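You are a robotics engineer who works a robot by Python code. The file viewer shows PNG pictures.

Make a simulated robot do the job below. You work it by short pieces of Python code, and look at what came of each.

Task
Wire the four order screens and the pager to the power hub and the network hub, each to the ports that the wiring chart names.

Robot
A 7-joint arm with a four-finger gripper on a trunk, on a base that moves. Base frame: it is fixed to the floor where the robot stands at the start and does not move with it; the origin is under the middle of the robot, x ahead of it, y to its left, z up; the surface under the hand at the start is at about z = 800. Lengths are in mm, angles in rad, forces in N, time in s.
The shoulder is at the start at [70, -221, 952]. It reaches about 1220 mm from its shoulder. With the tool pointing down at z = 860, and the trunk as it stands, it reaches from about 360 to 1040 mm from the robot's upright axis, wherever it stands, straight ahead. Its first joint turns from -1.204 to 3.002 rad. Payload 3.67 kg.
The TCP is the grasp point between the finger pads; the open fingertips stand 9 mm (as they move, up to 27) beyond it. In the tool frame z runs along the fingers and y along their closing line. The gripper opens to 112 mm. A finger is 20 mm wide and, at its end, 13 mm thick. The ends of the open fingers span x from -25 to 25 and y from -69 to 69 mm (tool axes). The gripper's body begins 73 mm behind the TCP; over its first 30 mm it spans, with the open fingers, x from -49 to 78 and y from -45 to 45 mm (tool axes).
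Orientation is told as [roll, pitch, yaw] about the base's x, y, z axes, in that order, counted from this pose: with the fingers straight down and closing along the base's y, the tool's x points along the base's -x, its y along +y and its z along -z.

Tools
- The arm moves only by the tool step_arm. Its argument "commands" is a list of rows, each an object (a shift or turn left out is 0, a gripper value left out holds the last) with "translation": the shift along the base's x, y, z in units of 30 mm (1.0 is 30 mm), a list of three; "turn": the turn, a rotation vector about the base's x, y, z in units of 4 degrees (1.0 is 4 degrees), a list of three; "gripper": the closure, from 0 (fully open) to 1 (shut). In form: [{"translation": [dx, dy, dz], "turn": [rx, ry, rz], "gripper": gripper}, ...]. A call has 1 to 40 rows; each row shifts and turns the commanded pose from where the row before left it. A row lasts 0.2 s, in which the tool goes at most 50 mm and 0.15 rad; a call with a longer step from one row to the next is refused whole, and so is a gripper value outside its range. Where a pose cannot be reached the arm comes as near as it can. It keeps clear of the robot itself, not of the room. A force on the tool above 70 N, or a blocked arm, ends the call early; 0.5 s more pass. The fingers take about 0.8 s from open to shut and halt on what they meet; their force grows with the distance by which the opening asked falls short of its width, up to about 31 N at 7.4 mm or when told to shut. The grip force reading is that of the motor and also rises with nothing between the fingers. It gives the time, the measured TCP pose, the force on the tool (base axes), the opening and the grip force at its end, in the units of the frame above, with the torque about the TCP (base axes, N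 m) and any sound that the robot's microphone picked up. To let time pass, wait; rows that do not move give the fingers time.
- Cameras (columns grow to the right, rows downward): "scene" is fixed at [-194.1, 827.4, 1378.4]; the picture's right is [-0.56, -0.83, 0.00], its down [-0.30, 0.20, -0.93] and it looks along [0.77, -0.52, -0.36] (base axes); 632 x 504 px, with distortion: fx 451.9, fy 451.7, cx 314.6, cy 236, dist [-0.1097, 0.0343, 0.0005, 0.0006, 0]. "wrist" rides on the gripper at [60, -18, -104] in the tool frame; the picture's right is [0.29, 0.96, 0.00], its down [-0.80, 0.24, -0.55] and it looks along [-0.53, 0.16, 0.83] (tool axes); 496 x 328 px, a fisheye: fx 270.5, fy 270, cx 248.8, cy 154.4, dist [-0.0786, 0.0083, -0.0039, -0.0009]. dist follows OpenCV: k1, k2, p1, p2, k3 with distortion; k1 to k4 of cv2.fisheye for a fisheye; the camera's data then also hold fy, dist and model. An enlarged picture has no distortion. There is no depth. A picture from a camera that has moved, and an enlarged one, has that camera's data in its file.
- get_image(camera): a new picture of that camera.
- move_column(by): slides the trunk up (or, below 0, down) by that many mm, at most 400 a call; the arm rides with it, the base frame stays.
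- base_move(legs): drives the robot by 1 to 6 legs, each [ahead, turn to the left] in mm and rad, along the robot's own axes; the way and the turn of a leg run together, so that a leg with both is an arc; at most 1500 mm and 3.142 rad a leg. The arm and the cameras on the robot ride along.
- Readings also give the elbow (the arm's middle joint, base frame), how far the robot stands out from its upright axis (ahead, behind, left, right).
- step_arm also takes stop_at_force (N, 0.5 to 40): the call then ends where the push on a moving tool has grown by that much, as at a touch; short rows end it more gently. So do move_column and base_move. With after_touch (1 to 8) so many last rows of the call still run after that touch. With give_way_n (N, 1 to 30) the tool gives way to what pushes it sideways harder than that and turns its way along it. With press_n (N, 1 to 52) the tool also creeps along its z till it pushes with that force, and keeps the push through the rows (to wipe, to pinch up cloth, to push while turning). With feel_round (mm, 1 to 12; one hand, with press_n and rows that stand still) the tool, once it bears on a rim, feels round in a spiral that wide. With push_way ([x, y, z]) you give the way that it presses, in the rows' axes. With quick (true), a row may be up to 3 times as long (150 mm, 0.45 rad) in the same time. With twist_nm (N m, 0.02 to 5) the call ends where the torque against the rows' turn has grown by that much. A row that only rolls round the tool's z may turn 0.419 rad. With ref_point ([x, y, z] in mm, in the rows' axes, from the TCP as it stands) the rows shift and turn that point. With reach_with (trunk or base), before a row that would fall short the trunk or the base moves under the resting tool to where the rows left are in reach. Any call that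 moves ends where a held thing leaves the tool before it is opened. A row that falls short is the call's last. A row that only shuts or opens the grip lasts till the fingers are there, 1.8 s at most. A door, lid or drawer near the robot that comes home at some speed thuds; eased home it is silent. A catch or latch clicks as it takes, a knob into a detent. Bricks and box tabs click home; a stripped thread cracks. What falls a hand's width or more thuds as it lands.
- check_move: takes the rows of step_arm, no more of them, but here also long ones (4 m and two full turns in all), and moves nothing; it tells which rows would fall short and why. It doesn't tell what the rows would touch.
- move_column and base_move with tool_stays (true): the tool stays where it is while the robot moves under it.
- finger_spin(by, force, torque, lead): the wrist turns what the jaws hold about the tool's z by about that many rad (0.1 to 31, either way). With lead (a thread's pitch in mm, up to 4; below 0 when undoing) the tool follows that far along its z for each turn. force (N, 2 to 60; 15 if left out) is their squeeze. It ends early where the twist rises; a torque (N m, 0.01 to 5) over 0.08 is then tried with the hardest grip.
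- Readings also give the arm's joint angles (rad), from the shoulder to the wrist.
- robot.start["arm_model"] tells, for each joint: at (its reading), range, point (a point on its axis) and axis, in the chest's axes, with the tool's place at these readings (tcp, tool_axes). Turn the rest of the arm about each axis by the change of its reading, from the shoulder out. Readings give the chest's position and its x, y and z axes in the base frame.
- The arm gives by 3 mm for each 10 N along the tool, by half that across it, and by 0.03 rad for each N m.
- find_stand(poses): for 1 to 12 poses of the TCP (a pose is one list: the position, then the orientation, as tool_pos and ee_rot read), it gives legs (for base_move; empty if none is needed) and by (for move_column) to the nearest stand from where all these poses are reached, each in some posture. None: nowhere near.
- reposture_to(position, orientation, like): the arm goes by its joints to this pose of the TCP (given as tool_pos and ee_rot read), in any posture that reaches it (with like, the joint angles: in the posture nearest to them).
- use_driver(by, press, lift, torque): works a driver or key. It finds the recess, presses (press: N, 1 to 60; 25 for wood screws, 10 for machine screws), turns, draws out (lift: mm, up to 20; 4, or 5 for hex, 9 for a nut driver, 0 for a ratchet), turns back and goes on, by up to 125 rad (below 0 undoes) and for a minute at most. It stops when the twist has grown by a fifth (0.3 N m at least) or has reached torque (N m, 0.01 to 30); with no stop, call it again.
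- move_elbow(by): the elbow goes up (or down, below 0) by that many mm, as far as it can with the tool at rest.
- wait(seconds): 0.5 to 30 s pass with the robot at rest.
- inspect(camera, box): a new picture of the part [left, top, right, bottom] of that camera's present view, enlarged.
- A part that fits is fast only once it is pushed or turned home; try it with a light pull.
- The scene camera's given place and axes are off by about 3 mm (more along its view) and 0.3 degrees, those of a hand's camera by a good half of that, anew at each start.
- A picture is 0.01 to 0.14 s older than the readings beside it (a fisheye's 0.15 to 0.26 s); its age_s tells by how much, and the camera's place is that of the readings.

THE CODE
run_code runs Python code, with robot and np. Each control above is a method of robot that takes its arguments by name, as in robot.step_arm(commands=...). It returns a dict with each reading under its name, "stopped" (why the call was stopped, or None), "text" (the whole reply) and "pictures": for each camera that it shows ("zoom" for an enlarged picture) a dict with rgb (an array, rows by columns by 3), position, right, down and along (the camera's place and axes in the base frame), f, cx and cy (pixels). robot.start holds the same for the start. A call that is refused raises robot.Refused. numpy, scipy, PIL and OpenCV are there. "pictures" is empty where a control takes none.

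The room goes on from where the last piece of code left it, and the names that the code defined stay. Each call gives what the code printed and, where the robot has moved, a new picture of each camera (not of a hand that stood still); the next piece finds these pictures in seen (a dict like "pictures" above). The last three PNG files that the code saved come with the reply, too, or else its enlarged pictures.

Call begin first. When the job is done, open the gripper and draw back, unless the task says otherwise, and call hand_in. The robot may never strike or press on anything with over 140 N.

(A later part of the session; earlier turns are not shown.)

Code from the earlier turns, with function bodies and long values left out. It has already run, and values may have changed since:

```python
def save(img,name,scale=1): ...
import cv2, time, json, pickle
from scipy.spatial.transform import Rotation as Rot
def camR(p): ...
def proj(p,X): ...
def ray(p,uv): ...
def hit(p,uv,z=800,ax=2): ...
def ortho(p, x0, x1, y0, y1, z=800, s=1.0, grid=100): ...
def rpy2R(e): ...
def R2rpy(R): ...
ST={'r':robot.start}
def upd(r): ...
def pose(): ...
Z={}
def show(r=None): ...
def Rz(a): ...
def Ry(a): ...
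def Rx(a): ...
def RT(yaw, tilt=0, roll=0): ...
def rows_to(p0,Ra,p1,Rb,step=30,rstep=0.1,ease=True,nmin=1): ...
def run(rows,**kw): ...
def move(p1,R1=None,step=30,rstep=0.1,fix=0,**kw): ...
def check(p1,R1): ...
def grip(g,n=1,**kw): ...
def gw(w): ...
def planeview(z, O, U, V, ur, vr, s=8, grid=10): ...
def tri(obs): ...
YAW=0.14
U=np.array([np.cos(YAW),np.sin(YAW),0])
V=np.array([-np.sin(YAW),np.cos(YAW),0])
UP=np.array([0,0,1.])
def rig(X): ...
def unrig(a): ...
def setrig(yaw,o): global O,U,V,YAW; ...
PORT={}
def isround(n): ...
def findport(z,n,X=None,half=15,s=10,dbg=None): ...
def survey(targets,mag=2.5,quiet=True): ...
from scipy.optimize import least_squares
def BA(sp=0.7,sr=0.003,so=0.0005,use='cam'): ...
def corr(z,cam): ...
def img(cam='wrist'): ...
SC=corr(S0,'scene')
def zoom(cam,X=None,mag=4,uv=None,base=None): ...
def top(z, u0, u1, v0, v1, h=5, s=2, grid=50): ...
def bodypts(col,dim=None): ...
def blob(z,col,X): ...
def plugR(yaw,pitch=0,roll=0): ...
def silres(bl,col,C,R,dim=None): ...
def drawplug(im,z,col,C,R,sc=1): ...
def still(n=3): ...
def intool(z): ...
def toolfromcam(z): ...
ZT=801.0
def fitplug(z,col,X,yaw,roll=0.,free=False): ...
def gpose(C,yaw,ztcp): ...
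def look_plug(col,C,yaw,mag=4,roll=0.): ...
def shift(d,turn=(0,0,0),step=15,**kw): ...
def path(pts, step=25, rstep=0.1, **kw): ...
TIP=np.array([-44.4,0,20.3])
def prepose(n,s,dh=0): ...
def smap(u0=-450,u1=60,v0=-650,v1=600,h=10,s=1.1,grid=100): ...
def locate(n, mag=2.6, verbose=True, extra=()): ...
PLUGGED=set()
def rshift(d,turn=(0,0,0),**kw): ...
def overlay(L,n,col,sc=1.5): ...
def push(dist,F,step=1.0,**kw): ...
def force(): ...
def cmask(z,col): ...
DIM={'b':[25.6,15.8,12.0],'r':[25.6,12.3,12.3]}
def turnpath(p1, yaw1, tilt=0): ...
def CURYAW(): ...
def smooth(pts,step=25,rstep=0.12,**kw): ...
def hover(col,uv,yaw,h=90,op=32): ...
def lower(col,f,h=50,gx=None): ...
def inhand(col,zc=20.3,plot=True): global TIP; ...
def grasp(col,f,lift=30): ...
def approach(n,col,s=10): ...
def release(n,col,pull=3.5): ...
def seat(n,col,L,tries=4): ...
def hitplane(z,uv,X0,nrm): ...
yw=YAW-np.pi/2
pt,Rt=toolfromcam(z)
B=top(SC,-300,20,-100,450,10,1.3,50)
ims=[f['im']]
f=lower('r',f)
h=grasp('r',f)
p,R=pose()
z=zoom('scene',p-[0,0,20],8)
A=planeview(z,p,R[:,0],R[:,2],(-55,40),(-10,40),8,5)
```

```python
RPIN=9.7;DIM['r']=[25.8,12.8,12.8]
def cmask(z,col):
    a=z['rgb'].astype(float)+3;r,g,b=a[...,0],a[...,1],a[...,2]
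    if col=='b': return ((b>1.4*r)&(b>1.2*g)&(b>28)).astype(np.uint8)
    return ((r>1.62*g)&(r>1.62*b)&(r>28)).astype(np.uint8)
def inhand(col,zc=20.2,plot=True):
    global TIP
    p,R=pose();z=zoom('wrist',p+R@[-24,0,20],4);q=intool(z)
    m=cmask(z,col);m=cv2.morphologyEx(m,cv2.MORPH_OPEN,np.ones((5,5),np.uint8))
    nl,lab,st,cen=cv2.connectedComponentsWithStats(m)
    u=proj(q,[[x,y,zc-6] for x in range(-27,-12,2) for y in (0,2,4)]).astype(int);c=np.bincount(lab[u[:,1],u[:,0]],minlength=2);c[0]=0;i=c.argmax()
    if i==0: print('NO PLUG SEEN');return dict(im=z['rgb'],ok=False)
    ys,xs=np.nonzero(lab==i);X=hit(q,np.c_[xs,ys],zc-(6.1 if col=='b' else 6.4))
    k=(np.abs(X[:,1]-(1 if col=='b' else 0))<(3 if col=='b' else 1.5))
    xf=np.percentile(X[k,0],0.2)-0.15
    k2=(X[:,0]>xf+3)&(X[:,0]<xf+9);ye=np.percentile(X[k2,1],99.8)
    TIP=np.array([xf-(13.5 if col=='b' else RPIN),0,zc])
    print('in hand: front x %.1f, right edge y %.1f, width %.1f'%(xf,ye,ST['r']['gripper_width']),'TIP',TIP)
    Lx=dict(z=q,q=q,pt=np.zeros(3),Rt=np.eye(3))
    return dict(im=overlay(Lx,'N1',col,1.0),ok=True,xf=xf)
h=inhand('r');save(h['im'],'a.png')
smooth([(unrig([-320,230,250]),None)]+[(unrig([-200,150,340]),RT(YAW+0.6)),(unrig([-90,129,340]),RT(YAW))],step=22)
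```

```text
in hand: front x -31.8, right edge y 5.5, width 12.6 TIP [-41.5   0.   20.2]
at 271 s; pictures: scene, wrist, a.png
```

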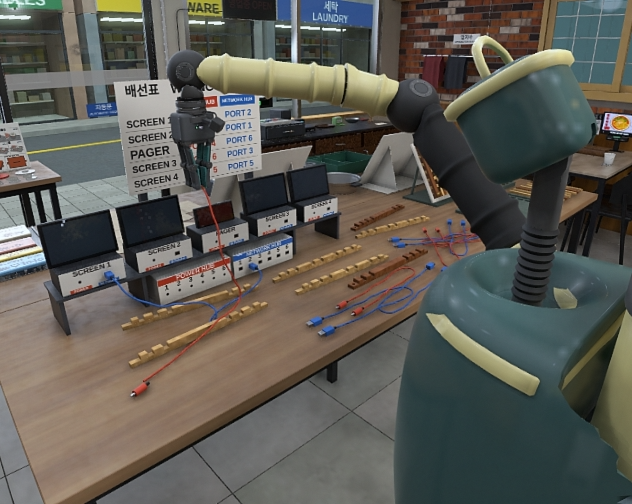

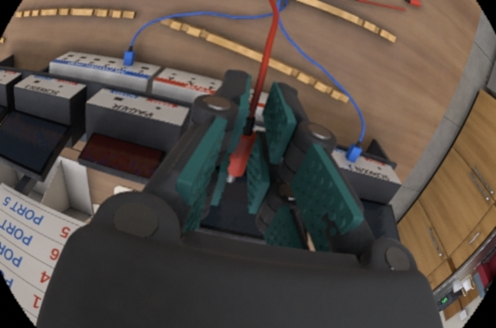

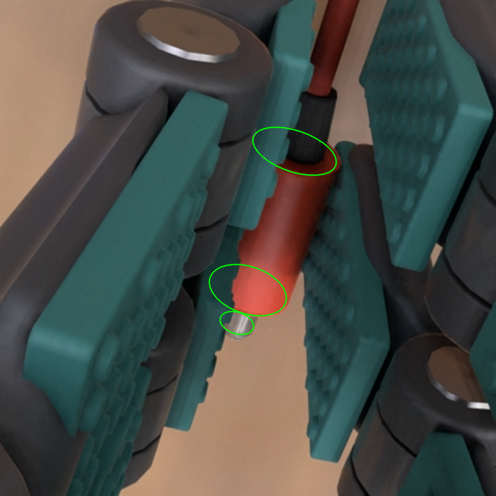

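```python
h=inhand('r')
p,R=pose();z=zoom('scene',p-[0,0,20],8)
save(np.hstack([h['im'],z['rgb'][:496]]),'a.png')
save(smap(-450,20,-50,550,10,1.3,50),'b.png')
```

```text
in hand: front x -31.8, right edge y 5.8, width 12.6 TIP [-41.51   0.    20.2 ]
at 271 s; pictures: a.png, b.png
```

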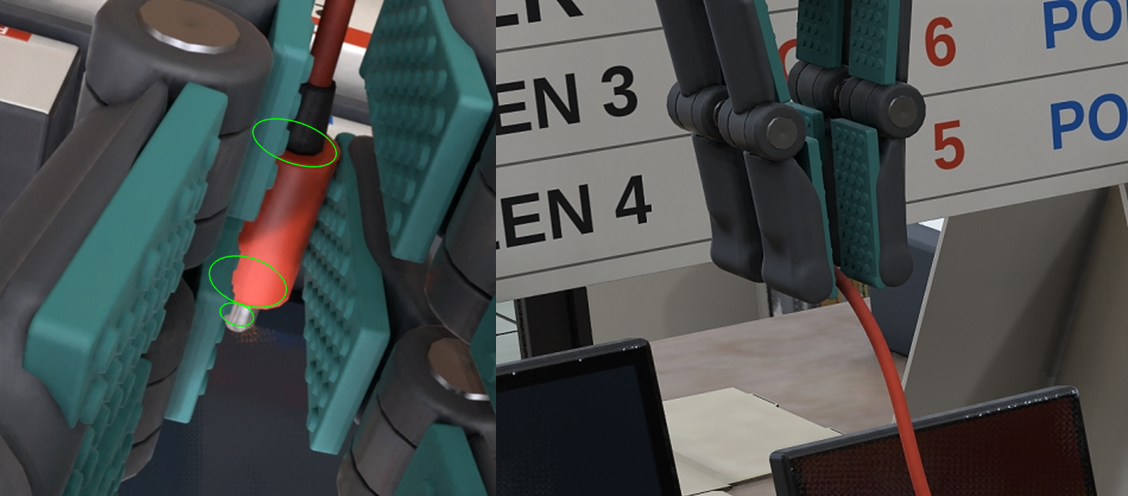

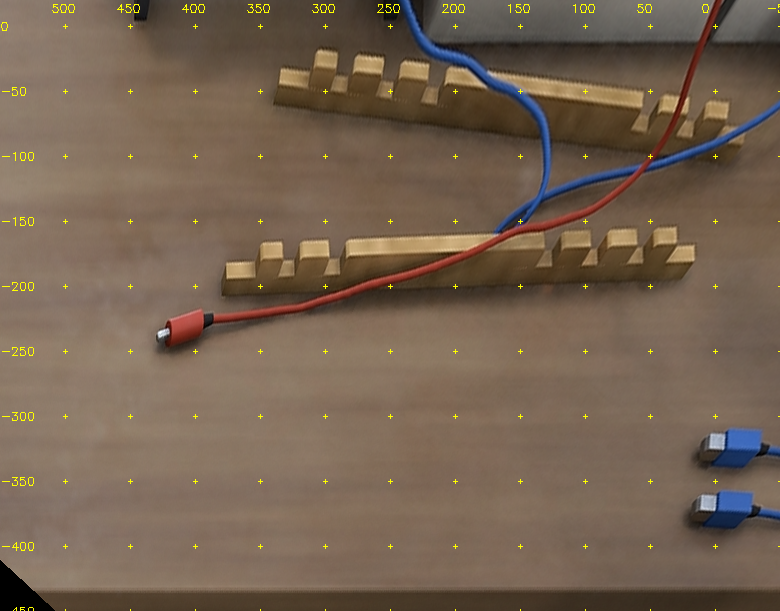

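```python
smooth([(prepose('P3',40,130),RT(YAW)),(prepose('P3',16,8),None)],step=18)
L=approach('P3','r',4);save(overlay(L,'P3','r',1.5),'a.png')
```

```text
tip-port [-18.32   1.13   7.92] rot [ 2. -1. -6.] seen ['N1', 'P5', 'P6'] res 0.3 dcam [0.27 0.08 0.91]
tip-port [-3.18 -0.16  0.08] rot [ 1.  1. -6.] seen ['N1', 'P5', 'P6'] res 0.3 dcam [-0.36 -0.11  1.39]
at 278 s; pictures: scene, wrist, a.png
```

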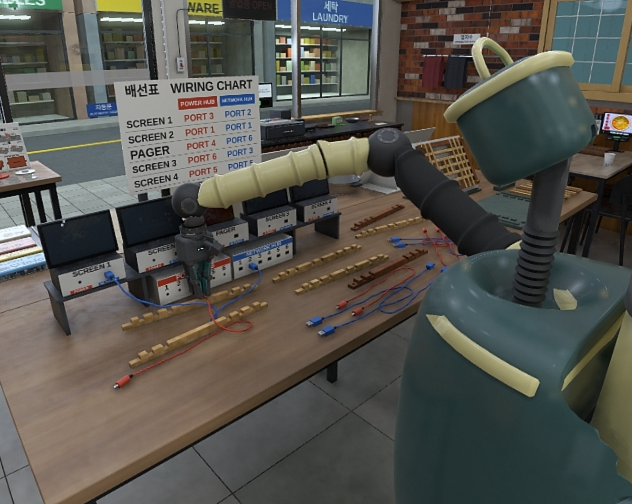

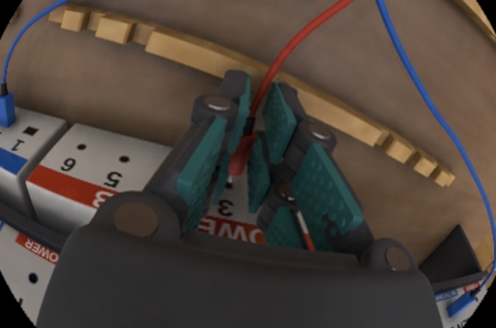

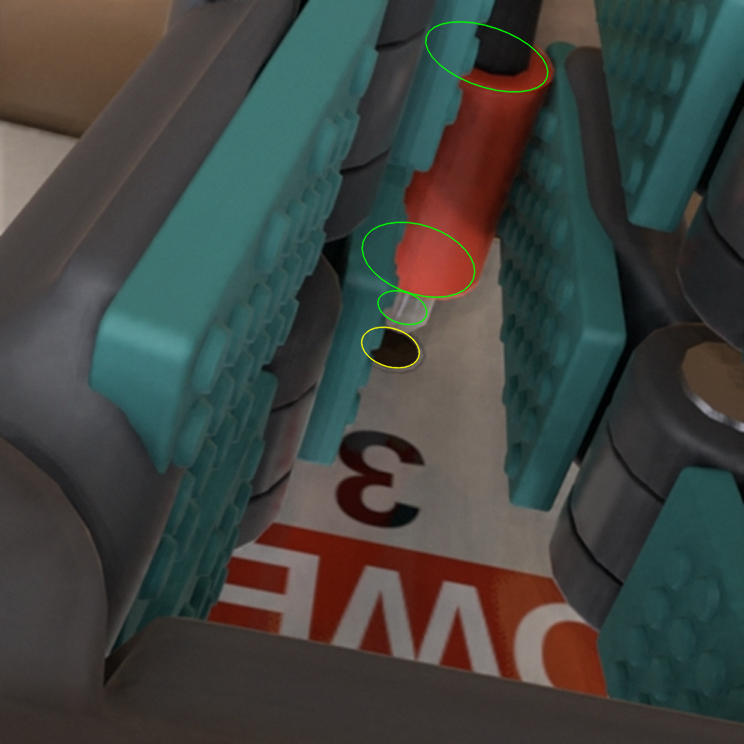

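```python
L,ok=seat('P3','r',L);save(overlay(L,'P3','r',1),'a.png')
if ok: release('P3','r');z=zoom('scene',PORT['P3'],8);save(z['rgb'],'b.png')
```

```text
push: rig [-35.74 126.91  49.3 ] F [-0.53  2.41  0.9 ] | stopped in row 13: the force on the tool changed b | []
tip-port [ 5.69 -0.38 -0.29] rot [ 2. -2. -3.] seen ['P5', 'P6', 'N1', 'N3'] res 0.3 dcam [-0.83  0.42  0.61]
push: rig [-32.7  127.55  48.2 ] F [-7.53  0.37  1.7 ] |  | ['heard: snap']
tip-port [ 9.72 -0.35 -0.22] rot [-0.  3. -2.] seen ['P5', 'P6', 'N1', 'N3'] res 0.4 dcam [ 1.31 -0.99 -0.17]
pull test F [ 4.77 -0.54 -1.  ] depth before/after 9.7 10.1
at 293 s; pictures: scene, wrist, a.png, b.png
```

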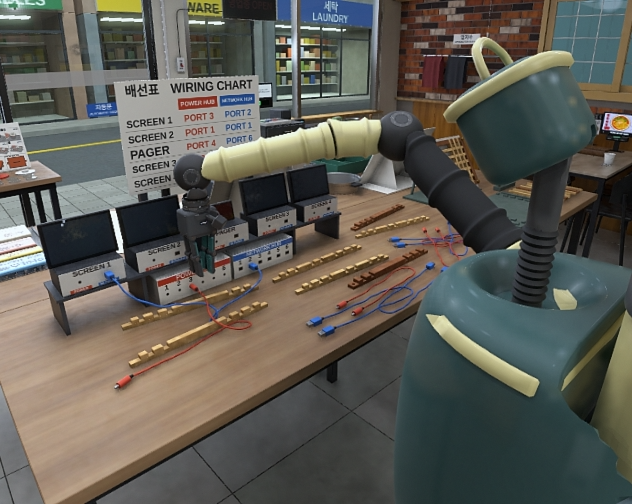

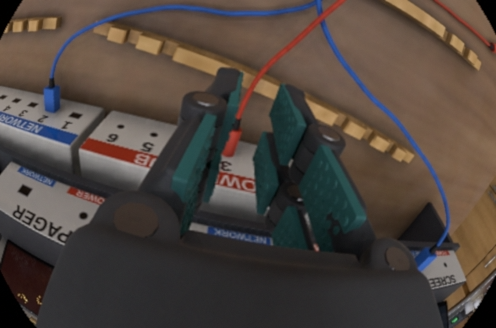

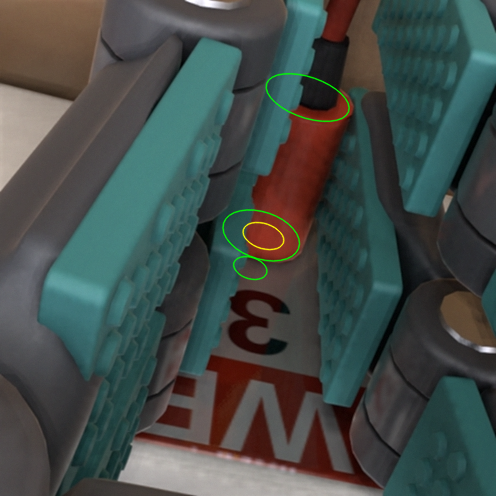

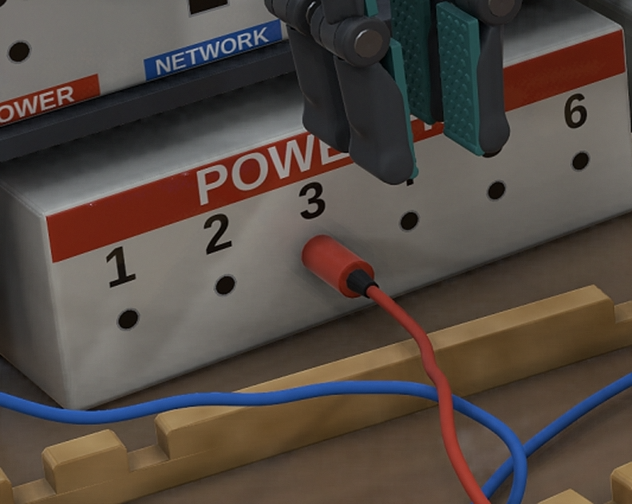

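```python
print(check(prepose('S1p',-14),RT(YAW)))
save(smap(-400,20,-50,550,10,1.3,50),'b.png')
smooth([(unrig([-200,250,170]),None)])
f=hover('r',(-222,432),YAW+1.75,op=28);save(f['im'],'a.png')
```

```text
every row is in reach
plug [-233.89  407.16    7.1 ] yaw 1.911 rms 0.11 rel [ 6.24 14.74 82.18] dyaw 0.155 | free h 8.1 pitch 0.00 roll -0.00 rms 0.08
at 301 s; pictures: scene, wrist, b.png, a.png
```

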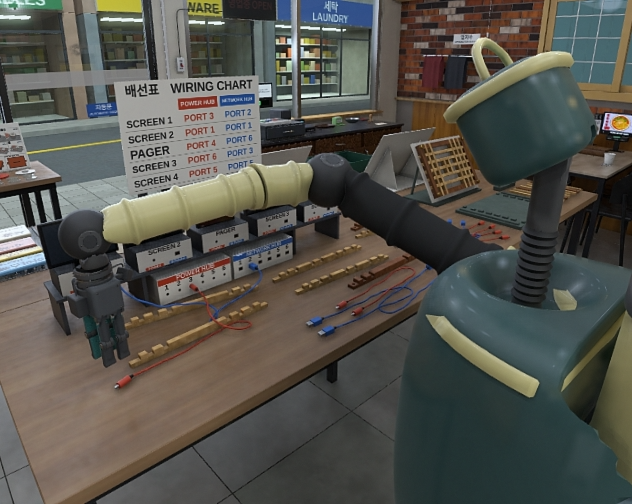

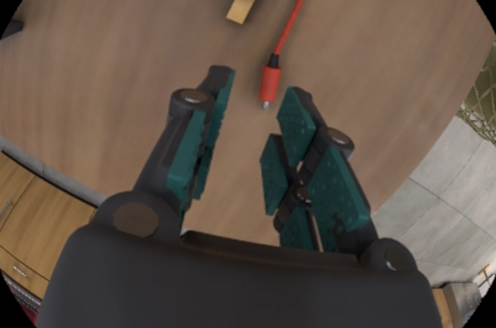

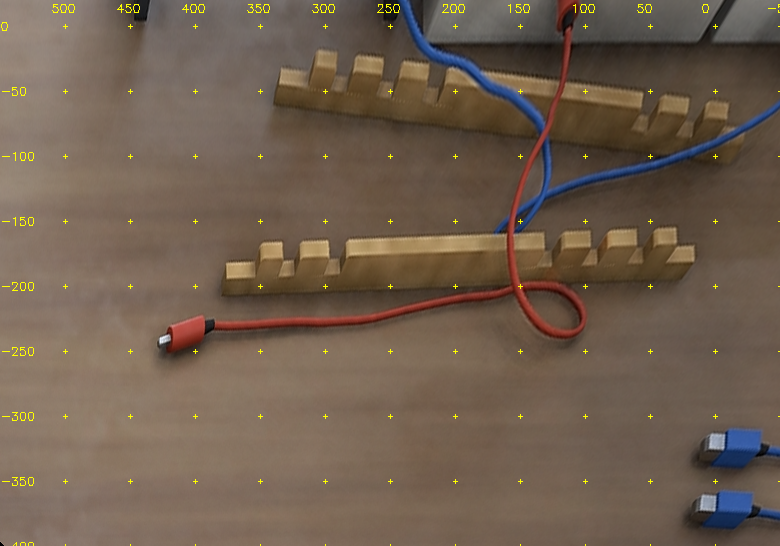

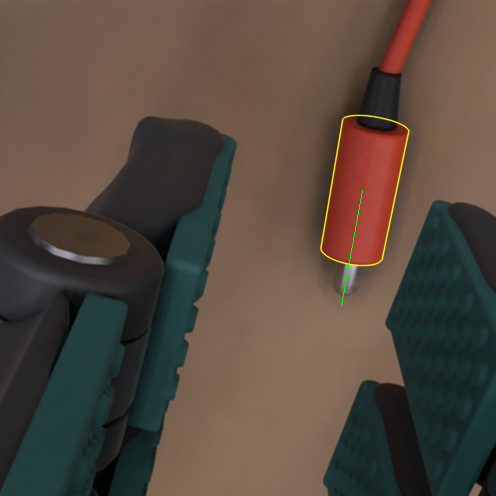

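```python
grip(gw(23));f['dyaw']-=0.17
f=lower('r',f,h=58);ims=[f['im']]
z=zoom('wrist',unrig([-215,370,5]),3);pt,Rt=toolfromcam(z)
def footprint(im,C,yaw,op,u1,v1,s):
    R=RT(yaw);T=gpose(C,yaw,0)
    for sx in(-1,1):
        for sy in(-1,1):
            P=np.array([T+R@[sx*a,sy*b,0] for a,b in[(5,op/2),(25,op/2),(25,op/2+13),(5,op/2+13)]]);Q=rig(P)
            cv2.polylines(im,[np.c_[(v1-Q[:,1])*s,(u1-Q[:,0])*s].astype(np.int32)],True,(0,255,0),1,cv2.LINE_AA)
    return im
ims.append(footprint(top(z,-280,-156,330,454,5,4,20),f['C'],CURYAW(),23,-156,454,4));save(np.hstack(ims),'a.png')
```

```text
plug [-234.14  407.53    7.1 ] yaw 1.890 rms 0.51 rel [-18.42   1.14  50.91] dyaw 0.152 | free h -0.9 pitch 0.13 roll -0.00 rms 0.22
at 303 s; pictures: scene, wrist, a.png
```

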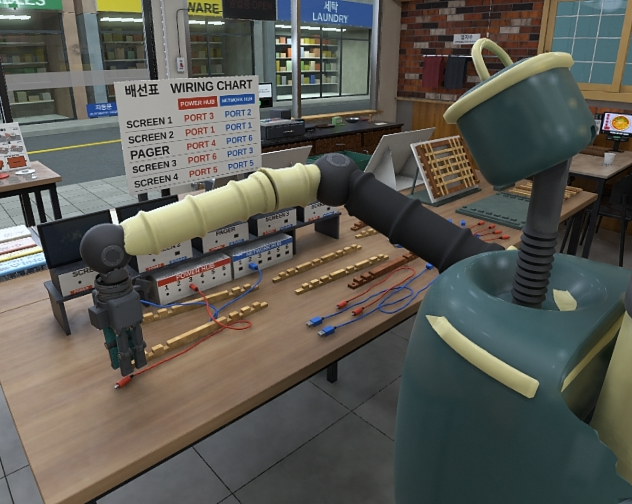

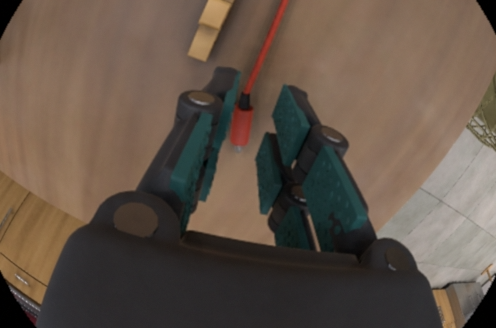

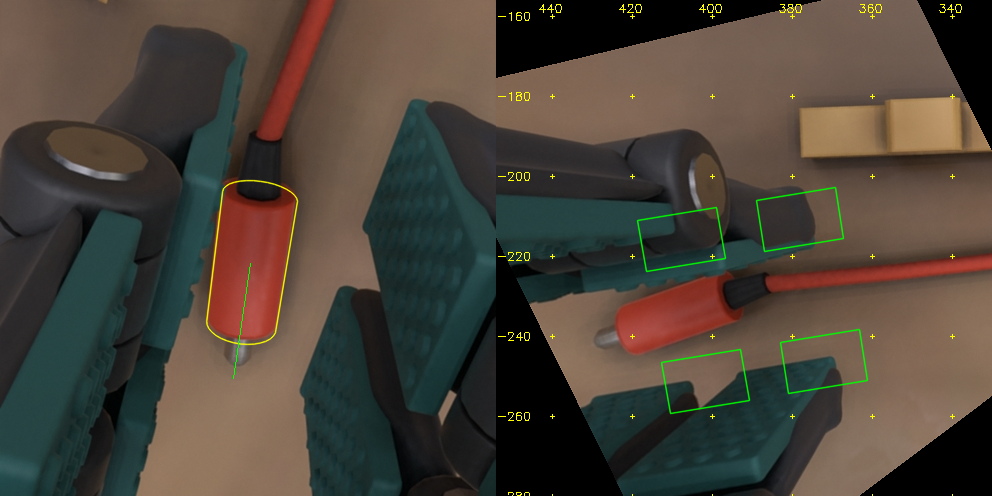

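```python
f['dyaw']=0;h=grasp('r',f);ims=[h['im']]
assert h['ok']
smooth([(unrig([-235,370,200]),None),(unrig([-210,370,400]),RT(YAW+1.0)),(unrig([-130,392,400]),RT(YAW))],step=22)
ims.append(zoom('scene',unrig([-130,270,150]),2)['rgb'][:496]);save(np.hstack(ims),'a.png')
```

```text
touch 826.7
t 307.9 p [586.7, 734.6, 826.4] rpy [0.003, -0.002, 1.893] F [-0.6, 0.6, -0.4] T [-0.02, -0.03, -0.01] w 12.8 ff 30.5 stop None
in hand: front x -32.2, right edge y 5.8, width 12.8 TIP [-41.93   0.    20.2 ]
OFF TARGET [-21.74  -9.36  -0.8 ] 0.2820161123788141 
joints allow a turn about the tool's z of: [0.0, -3.665]
trunk travel left (down, up): [-401.0, 439.0]
robot x, y, heading: [24.3, 302.6, 0.115]
stands out: [747.0, 280.0, 429.0, 307.0]
chest position: [24.9, 301.5, 954.3]
chest axes: [[0.9931, 0.1173, 0.0], [-0.1173, 0.9931, 0.0], [0.0, 0.0, 1.0]]
at 317 s; pictures: scene, wrist, a.png
```

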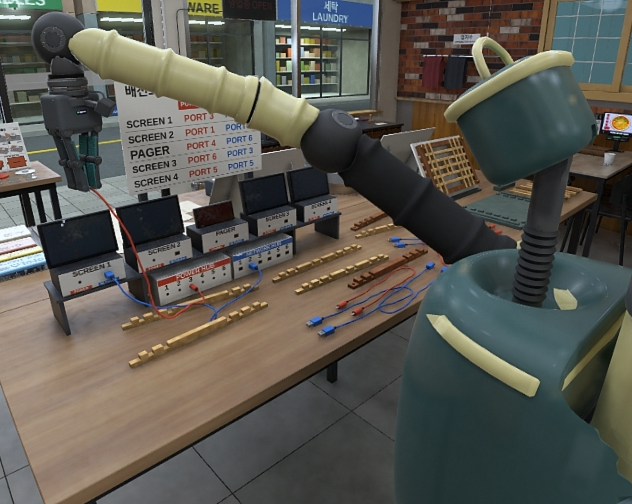

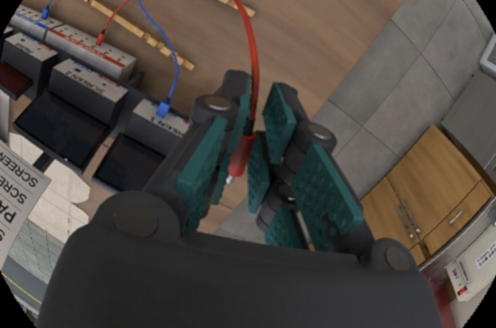

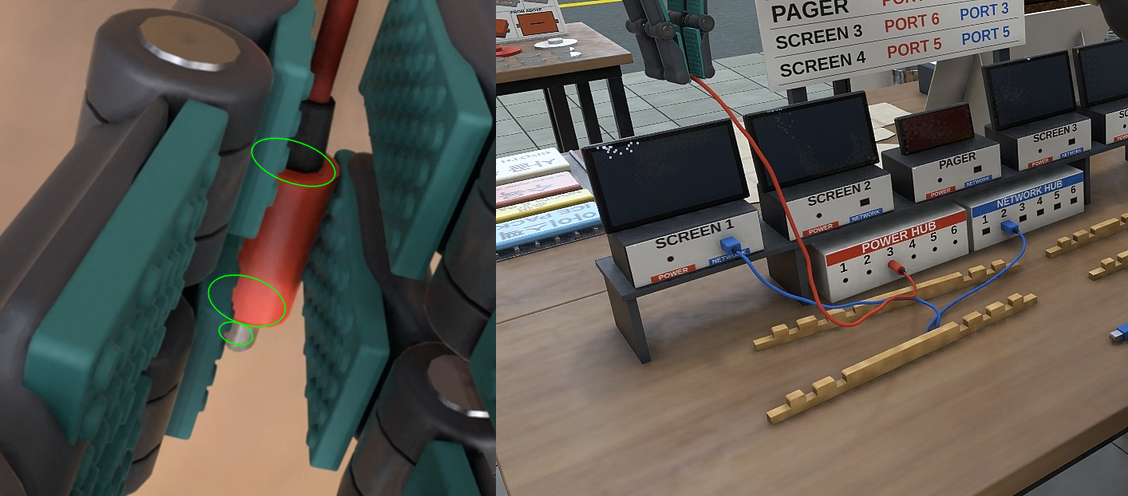

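```python
print(ST['r']['text'][:500])
print(check(prepose('S1p',90,60),RT(YAW)))
smooth([(prepose('S1p',110,60),RT(YAW))],step=18);show()
```

```text
time: 316.7
tool_pos: [663.5, 746.4, 1199.2]
ee_rot: [0.001, 0.003, 0.437]
wrist_force: [0.3, -0.4, 0.5]
torque: [0.01, 0.02, 0.01]
gripper_width: 12.8
finger_force: 31.2
joint angles: [2.218, -0.344, 1.576, 0.641, -1.012, -1.915, 0.766]
elbow: [471.2, 343.0, 1242.1]
out of reach, approached as far as the arm can: row 32 (row 32: the arm would meet the robot's body; short by 7.0 mm and 0.087 rad)
joints allow a turn about the tool's z of: [0.0, -3.665]
trunk travel left (down, up): [-401.0, 439.
every row is in reach
t 320.2 p [683.9, 755.0, 1002.2] rpy [0.001, 0.002, 0.157] F [0.8, -0.2, 0.0] T [-0.03, 0.0, 0.0] w 12.8 ff 30.4 stop None
at 320 s; pictures: scene, wrist
```

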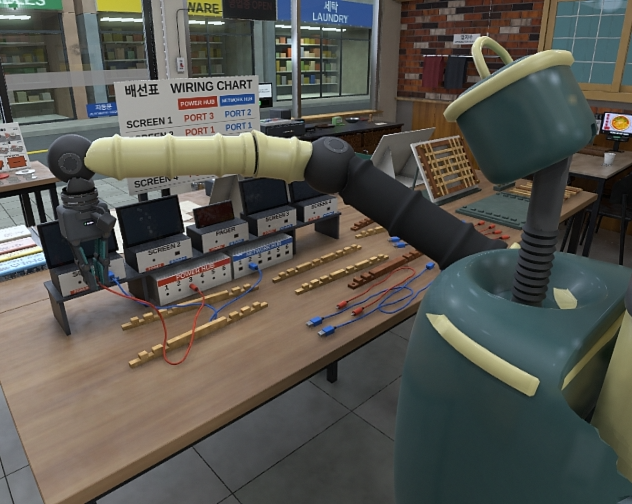

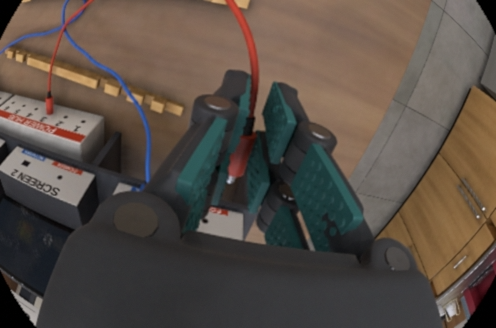

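```python
TIP[1]=0.25
print(check(prepose('S1p',-14),RT(YAW)))
smooth([(prepose('S1p',18,0),RT(YAW))],step=15)
L=approach('S1p','r',4);save(overlay(L,'S1p','r',1.5),'a.png')
```

```text
would fall short: row 2 (row 2: joint 2 at its end (1 is at the shoulder); short by 8.0 mm and 0.0 rad; the last pose is in reach with the trunk moved by 50.0 mm; with reach_with the robot looks for a place from which the rows are in reach)
tip-port [-18.61   2.63  -1.67] rot [ 0. -0. -0.] seen ['P1', 'P2', 'P4', 'P5', 'S2p', 'S2n'] res 0.4 dcam [ 0.17 -0.56 -0.1 ]
tip-port [-3.26  0.21  1.39] rot [-0. -1.  0.] seen ['P1', 'P2', 'P4', 'P5', 'S2p'] res 0.3 dcam [0.49 0.32 0.98]
tip-port [-3.07 -0.28  0.86] rot [-0. -2.  0.] seen ['P1', 'P2', 'P4', 'P5', 'S2p', 'S2n'] res 0.6 dcam [0.63 1.65 1.13]
tip-port [-2.98 -1.08 -0.5 ] rot [ 0. -1.  1.] seen ['S1p', 'P1', 'P2', 'P4', 'P5', 'S2p', 'S2n'] res 1.4 dcam [ 1.09  0.78 -0.23]
at 325 s; pictures: scene, wrist, a.png
```

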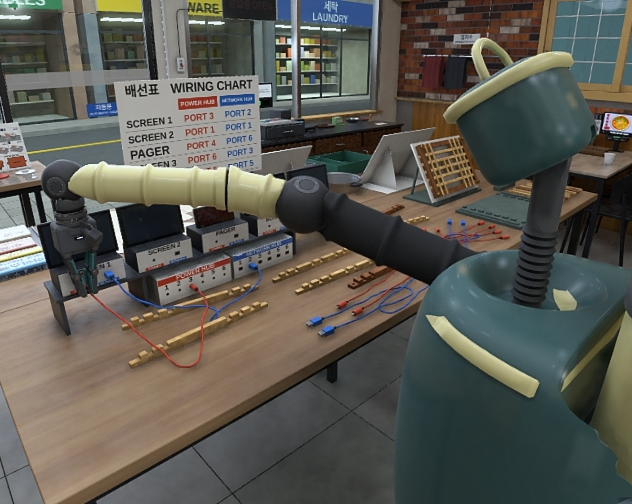

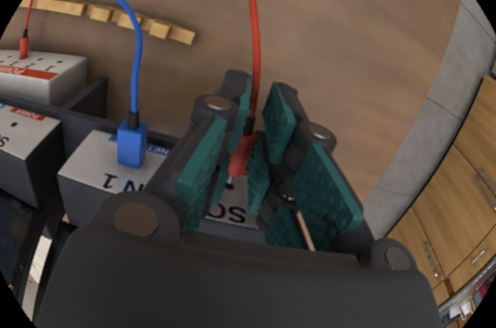

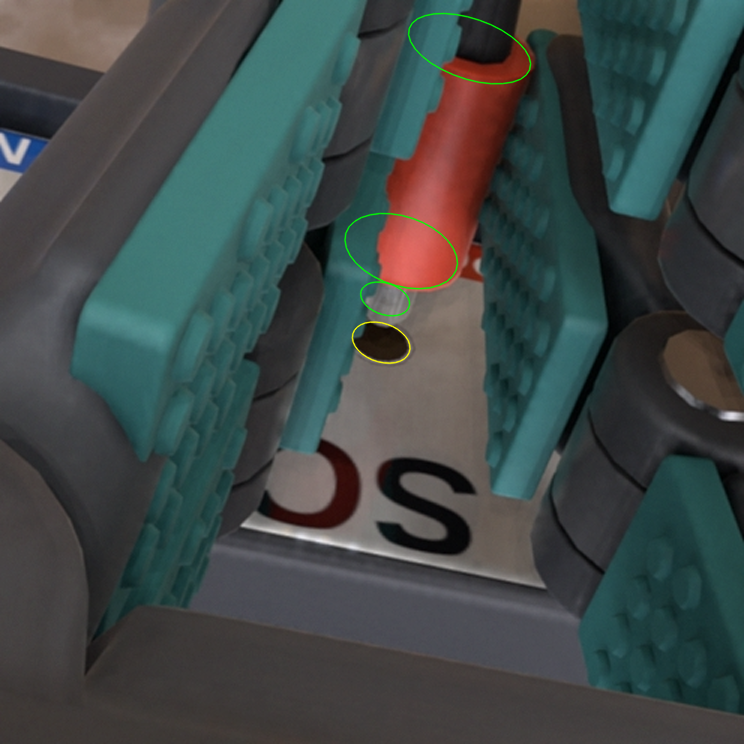

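```python
rshift([-20,0,0])
r=upd(robot.move_column(by=70,tool_stays=True));show();print(r['joint angles'])
c=check(prepose('S1p',-20),RT(YAW));print(c)
if 'every' in c:
    L=approach('S1p','r',4)
    L,ok=seat('S1p','r',L);save(overlay(L,'S1p','r',1),'a.png')
    if ok: release('S1p','r');z=zoom('scene',PORT['S1p'],8);save(z['rgb'],'b.png')
```

```text
t 328.4 p [769.8, 767.8, 940.0] rpy [0.001, 0.002, 0.157] F [-0.8, 0.9, 0.4] T [-0.02, 0.0, -0.01] w 12.8 ff 30.2 stop None
[1.876, -0.304, 1.339, 0.813, -1.138, -1.545, 1.038]
every row is in reach
tip-port [-24.37  -0.37  -2.52] rot [-0.  1.  1.] seen ['S1p', 'P1', 'P2', 'P4', 'S2p'] res 0.3 dcam [-0.13  0.28 -0.63]
tip-port [-5.47 -0.92  0.02] rot [-1.  1. -0.] seen ['S1p', 'P1', 'P2', 'P4', 'P5', 'S2p'] res 0.7 dcam [-1.6   0.05  0.91]
tip-port [-2.91  0.1   1.16] rot [ 0. -0.  0.] seen ['P1', 'P2', 'P4', 'P5', 'S2p', 'S2n'] res 0.7 dcam [-0.05  0.58 -0.2 ]
tip-port [-3.26  0.23  0.51] rot [ 1. -1.  2.] seen ['P1', 'P2', 'S2p'] res 0.4 dcam [0.77 0.62 1.59]
push: rig [-19.94 389.92 140.3 ] F [-0.61 -2.64 -0.3 ] | stopped in row 8: the force on the tool changed by | []
tip-port [ 2.04 -0.62 -1.09] rot [ 1.  3. -2.] seen ['P1', 'P2', 'S2p'] res 0.4 dcam [-0.84 -0.14  0.47]
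push: rig [-16.51 390.5  141.4 ] F [-3.2  -1.73 -1.9 ] |  | []
tip-port [ 4.53  0.11 -0.92] rot [-3.  7. -3.] seen ['P1', 'P4', 'P5', 'S2p', 'P2'] res 0.2 dcam [0.13 0.65 0.39]
push: rig [-10.56 391.7  141.  ] F [-9.91 -3.82 -2.9 ] |  | ['heard: snap']
tip-port [10.38  0.24 -0.81] rot [-6. 12. -4.] seen ['P1', 'P2', 'P5', 'S2p'] res 0.3 dcam [0.45 0.43 0.53]
pull test F [ 5.91 -1.03 -4.3 ] depth before/after 10.4 10.2
at 351 s; pictures: scene, wrist, a.png, b.png
```

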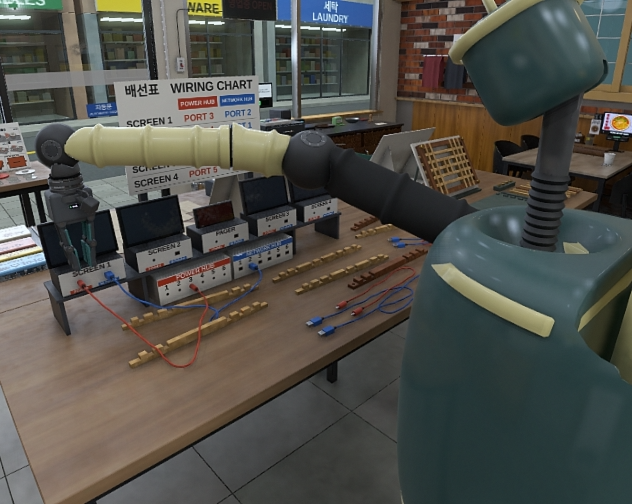

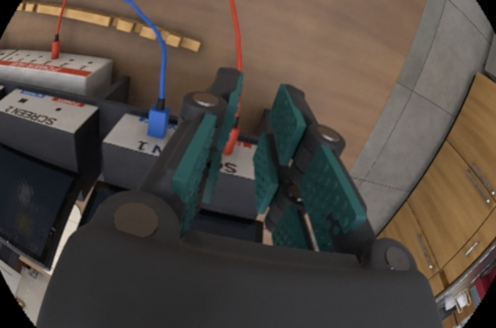

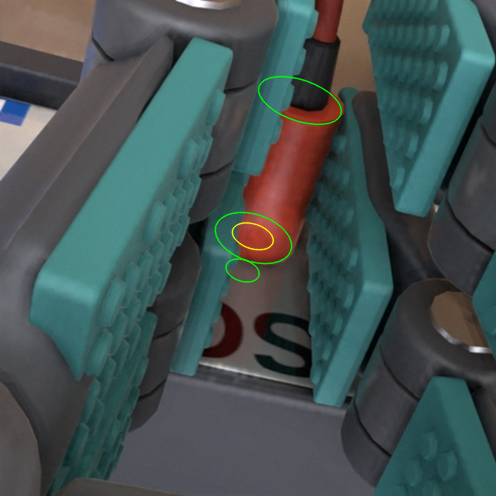

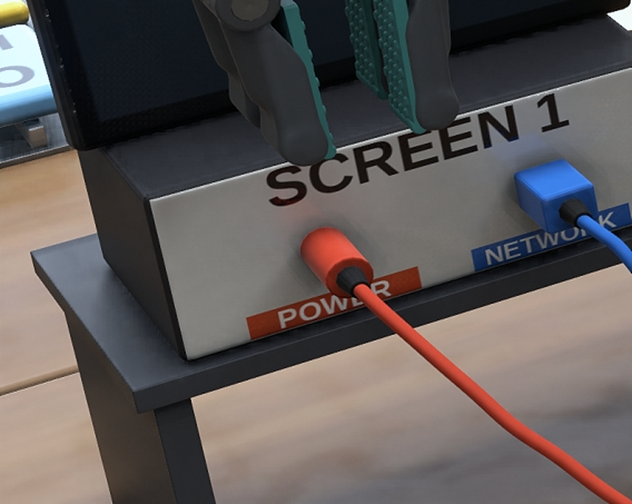

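```python
def pnp(w,obs,sp=0.9,sr=0.003):
    def f(x):
        cR=Rot.from_rotvec(x[3:]).as_matrix()@camR(w);cp=w['position']+x[:3];out=[x[:3]/sp,x[3:]/sr]
        for X,d0,sg in obs:
            d=cR@(X-cp);out.append((d/np.linalg.norm(d)-d0)/sg)
        return np.concatenate(out)
    s=least_squares(f,np.zeros(6),loss='soft_l1',x_scale=[1,1,1,.003,.003,.003])
    q=dict(w);q['position']=w['position']+s.x[:3];q['right'],q['down'],q['along']=Rot.from_rotvec(s.x[3:]).as_matrix()@camR(w)
    return q,s
def withpose(z,q):
    z=dict(z)
    for k in('position','right','down','along'): z[k]=q[k]
    return z
smooth([(unrig([-160,300,230]),RT(YAW,0.45))]);grip(0)
TEXV=[]
for v in (180,90,0,-90,-180,-270,-360):
    smooth([(unrig([-130,v+10,190]),RT(YAW,0.55))])
    w=img();obs={};zs=[]
    for X in [unrig([0,v+s,45]) for s in (-45,45)]+[unrig([20,v+s,130]) for s in (-45,45)]:
        z=zoom('wrist',X,3,base=w);zs.append(z)
        for k in PORT:
            if k in PLUGGED or k in obs: continue
            o=findport(z,k,half=12)
            if o and np.linalg.norm(o['X']-PORT[k])<5: obs[k]=(PORT[k],camR(z)@ray(z,o['uv'])[0],0.0003)
    q,s=pnp(w,list(obs.values()));print(v,list(obs),np.abs(s.fun[6:]).max().round(1),s.x[:3])
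    TEXV.append((v,[withpose(z,q) for z in zs]))
def facetex(u,h0,h1,idx,s=5):
    v1=260;v0=-440;W=int((v1-v0)*s);H=int((h1-h0)*s);im=np.zeros((H,W,3),np.uint8);best=np.full((H,W),-1e9)
    vv,hh=np.meshgrid(v1-np.arange(W)/s,h1-np.arange(H)/s);X=unrig(np.stack([np.full(vv.size,u),vv.ravel(),hh.ravel()],1))
    for v,zs in TEXV:
        for z in [zs[i] for i in idx]:
            uv=proj(z,X).astype(np.float32);a=cv2.remap(z['rgb'],uv[:,0].reshape(H,W),uv[:,1].reshape(H,W),cv2.INTER_CUBIC)
            ins=((uv.min(1)>2)&(uv.max(1)<493)).reshape(H,W);sc=np.where(ins,-np.abs(vv-v),-1e9);k=sc>best;im[k]=a[k];best[k]=sc[k]
    return im
TEXH=facetex(0,0,80,(0,1));TEXD=facetex(20,92,160,(2,3))
save(cv2.resize(np.vstack([TEXD,TEXH]),None,fx=0.42,fy=0.42,interpolation=cv2.INTER_AREA),'a.png')
```

```text
180 ['P1', 'P2', 'S2p', 'S2n'] 0.5 [ 0.31  3.55 -0.01]
90 ['N1', 'P4', 'P5', 'P6', 'S2n', 'PGp', 'P1', 'P2', 'S2p'] 0.4 [ 0.5   1.35 -0.91]
0 ['N1', 'N3', 'N4', 'N5', 'P6', 'PGp', 'PGn', 'P2', 'P4', 'P5'] 0.5 [-0.83  2.35 -0.12]
-90 ['N3', 'N4', 'N5', 'N6', 'S3p', 'N1', 'P5', 'P6', 'PGn', 'PGp'] 1.0 [ 0.16  0.04 -0.02]
-180 ['N5', 'N6', 'S3p', 'S3n', 'N1', 'N3', 'N4'] 0.4 [-0.89  2.34 -0.41]
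-270 ['S3n', 'S4p', 'N4', 'N5', 'N6', 'S3p'] 0.7 [ 0.56 -1.13 -0.51]
-360 ['S4p', 'S4n', 'N6'] 0.3 [ 0.7   1.3  -0.98]
at 367 s; pictures: scene, wrist, a.png
```

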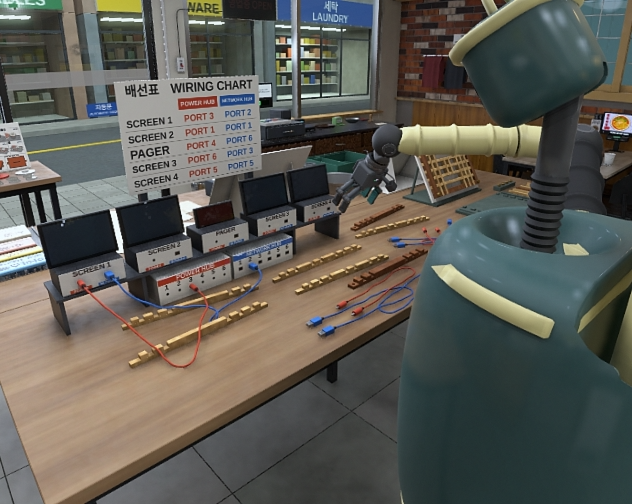

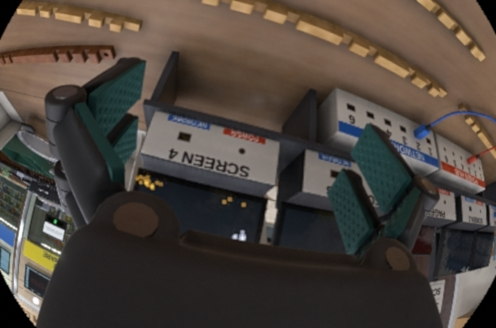

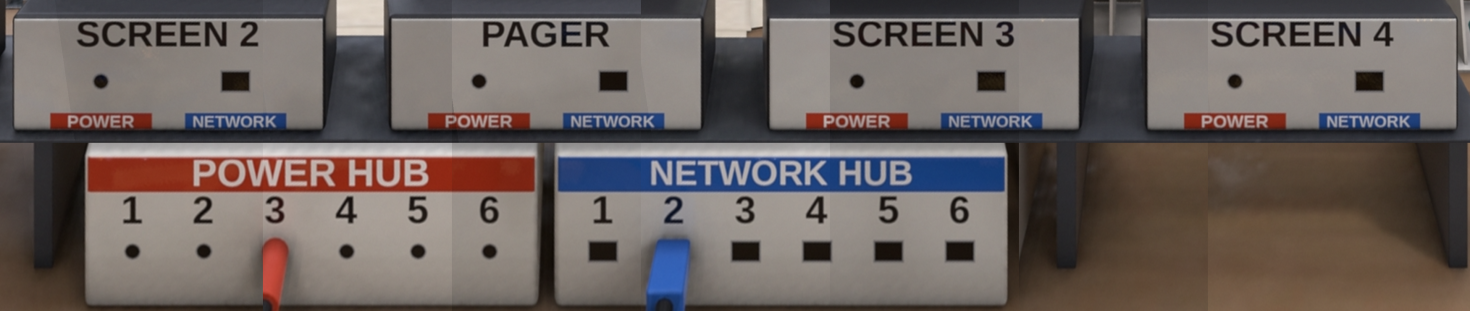

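```python
LM=[]
def addlm(u,v,h,wv,wh):
    T,h1=(TEXH,80) if u==0 else (TEXD,160);s=5
    a=int(round((260-v)*s));b=int(round((h1-h)*s));ra=int(wv*s/2);rb=int(wh*s/2)
    t=cv2.cvtColor(T[b-rb:b+rb+1,a-ra:a+ra+1],cv2.COLOR_RGB2GRAY).astype(np.float32)
    LM.append(dict(X=unrig([u,260-a/s,h1-b/s]),t=t,ra=ra,rb=rb))
for k in range(6): addlm(0,197-34*k,47.5,13,16);addlm(0,-27-34*k,47.5,13,16)
for v in np.arange(160,55,-16): addlm(0,v,65,15,15)
for v in np.arange(-58,-172,-16): addlm(0,v,65,15,15)
for i in range(1,5):
    c=360-180*i
    for d in ((-24,-8,8,24) if i==2 else (-37,-20,-6,8,22,36)): addlm(20,c+d,143.5,14,14)
    for d in (42,22,-20,-44): addlm(20,c+d,102.5,16,7)
def findlm(z,l,rad=4.0):
    X=l['X'];s=5;m=int(rad*s);hv=(l['ra']+m)/s;hh=(l['rb']+m)/s
    if (X-z['position'])@z['along']<20: return None
    uv=proj(z,[X+a*l['ra']/s*V+b*l['rb']/s*UP for a in(-1,1) for b in(-1,1)]);H,W=z['rgb'].shape[:2]
    if uv.min()<1 or uv[:,0].max()>W-2 or uv[:,1].max()>H-2: return None
    im=planeview(z,X,-V,-UP,(-hv,hv+.21),(-hh,hh+.21),s,0)
    g=cv2.cvtColor(im,cv2.COLOR_RGB2GRAY).astype(np.float32)
    c=cv2.matchTemplate(g,l['t'],cv2.TM_CCOEFF_NORMED);y,x=np.unravel_index(c.argmax(),c.shape)
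    if c[y,x]<0.88 or x in(0,c.shape[1]-1) or y in(0,c.shape[0]-1): return None
    sub=lambda a,b,d:0.5*(a-d)/(a-2*b+d)
    dx=x+sub(*c[y,x-1:x+2])-m;dy=y+sub(*c[y-1:y+2,x])-m
    Xh=X-dx/s*V-dy/s*UP;d=camR(z)@(Xh-z['position'])
    return d/np.linalg.norm(d)
def locate(n,verbose=True):
    w=img();obs={};zs=[zoom('wrist',PORT[n],4,base=w)]
    for uv in [(85,160),(410,215),(110,90)]:
        zs.append(zoom('wrist',mag=2.8,uv=uv,base=w))
    for z in zs:
        for k in PORT:
            if k in PLUGGED or k in obs or np.linalg.norm(PORT[k]-PORT[n])>300: continue
            o=findport(z,k,half=12)
            if o and np.linalg.norm(o['X']-PORT[k])<6: obs[k]=(PORT[k],camR(z)@ray(z,o['uv'])[0],0.0004)
    q,s=pnp(w,list(obs.values()));npn=len(obs)
    for z in zs:
        z2=withpose(z,q)
        for i,l in enumerate(LM):
            if i in obs or np.linalg.norm(l['X']-PORT[n])>260: continue
            d=findlm(z2,l)
            if d is not None: obs[i]=(l['X'],d,0.0008)
    q,s=pnp(w,list(obs.values()))
    pt,Rt=toolfromcam(q)
    e=rig(pt+Rt@TIP)-rig(PORT[n]);rv=Rot.from_matrix(Rt@RT(YAW).T).as_rotvec()
    if verbose: print('tip-port',e,'rot',np.round(rv*1000),'holes',npn,'marks',len(obs)-npn,'res %.1f'%(np.abs(s.fun[6:]).max() if obs else 0),'dcam',s.x[:3])
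    return dict(e=e,rv=rv,obs=obs,z=zs[0],q=q,pt=pt,Rt=Rt)
L=locate('S4p')
smooth([(unrig([-330,-250,260]),RT(YAW,-0.1))])
w=img();zs=[zoom('wrist',unrig([u,v,5]),3,base=w) for u,v in [(-350,-250),(-350,-100),(-350,-420)]]
z=zoom('wrist',unrig([-360,-300,5]),6,base=w);z2=zoom('wrist',unrig([-380,-190,5]),6,base=w)
save(np.hstack([top(z2,-420,-320,-230,-130,4,5,0),top(z,-400,-300,-360,-260,4,5,0)]),'a.png')
```

```text
tip-port [-103.37  -21.27   73.76] rot [  89. -539.    1.] holes 4 marks 9 res 2.2 dcam [ 1.31  0.8  -1.01]
at 370 s; pictures: scene, wrist, a.png
```

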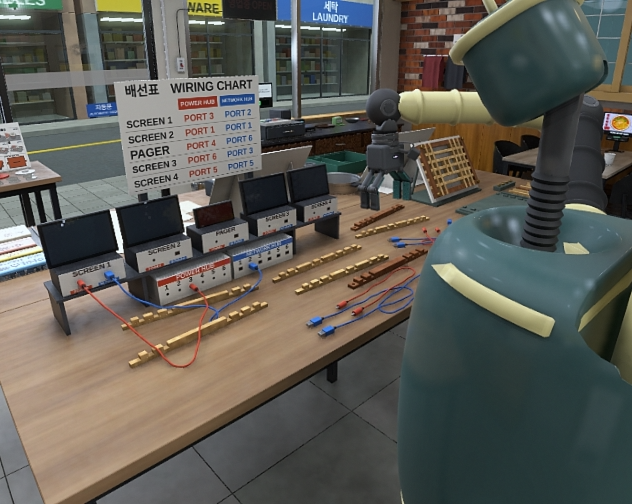

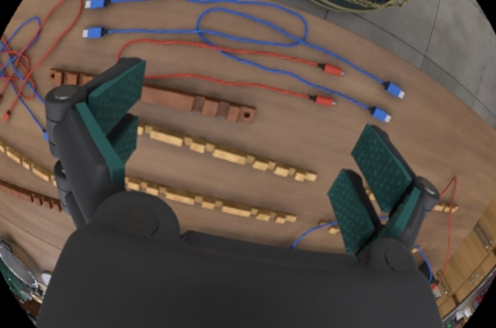

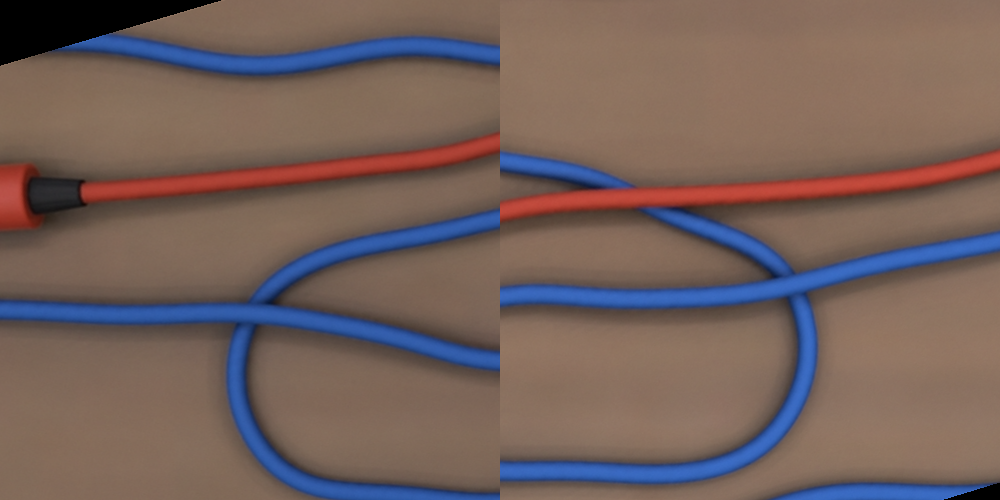

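```python
def fpview(f,op,yaw=None,off=0,half=62):
    z=zoom('wrist',f['C']-12*np.array([np.cos(f['yaw']),np.sin(f['yaw']),0]),3);c=rig(f['C']-12*np.array([np.cos(f['yaw']),np.sin(f['yaw']),0]))
    yaw=f['yaw'] if yaw is None else yaw
    return footprint(top(z,c[0]-half,c[0]+half,c[1]-half,c[1]+half,3.5,4,20),f['C']+off*RT(yaw)[:,1],yaw,op,c[0]+half,c[1]+half,4)[:496,:496]
f=hover('r',(-358,-122),YAW+1.62,op=80);save(np.hstack([f['im'],fpview(f,17)]),'a.png')
```

```text
plug [-358.89 -122.58    7.1 ] yaw 1.629 rms 0.18 rel [-16.62   0.92  81.57] dyaw 0.011 | free h 5.8 pitch 0.05 roll 0.00 rms 0.15
at 376 s; pictures: scene, wrist, a.png
```

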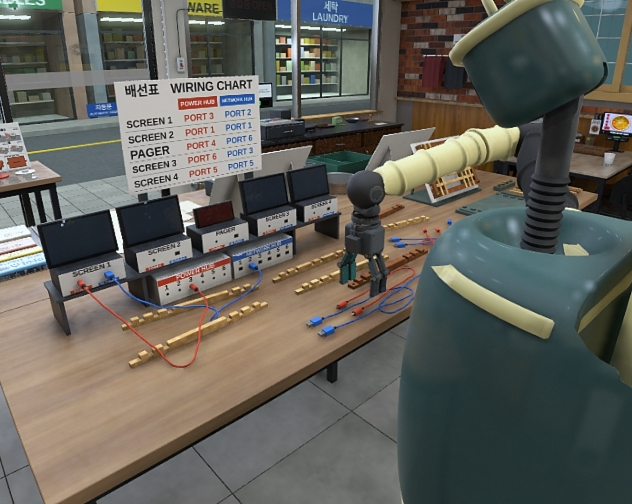

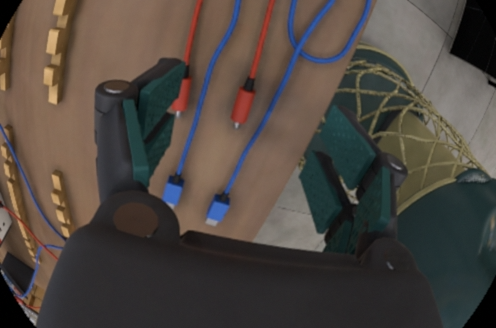

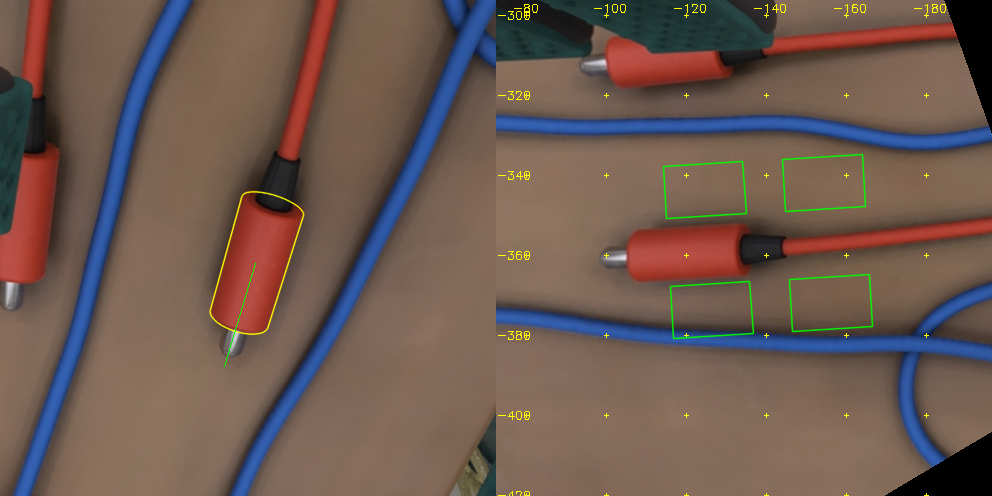

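```python
grip(gw(36));f=lower('r',f,h=48);ims=[f['im']]
grip(gw(19));f['rel'][1]-=1.2
h=grasp('r',f);ims.append(h['im']);save(np.hstack(ims),'a.png')
print(check(unrig([-330,-150,700]),RT(YAW+1.0)))
```

```text
plug [-358.68 -123.38    7.1 ] yaw 1.631 rms 0.36 rel [-16.4   -0.57  41.07] dyaw 0.003 | free h 2.5 pitch 0.14 roll -0.00 rms 0.22
touch 828.7
t 383.3 p [545.3, 191.2, 829.6] rpy [0.001, -0.008, 1.789] F [-0.3, 0.6, -0.8] T [0.01, -0.02, -0.02] w 12.6 ff 30.5 stop None
in hand: front x -29.7, right edge y 5.3, width 12.6 TIP [-39.4   0.   20.2]
every row is in reach
at 385 s; pictures: scene, wrist, a.png
```

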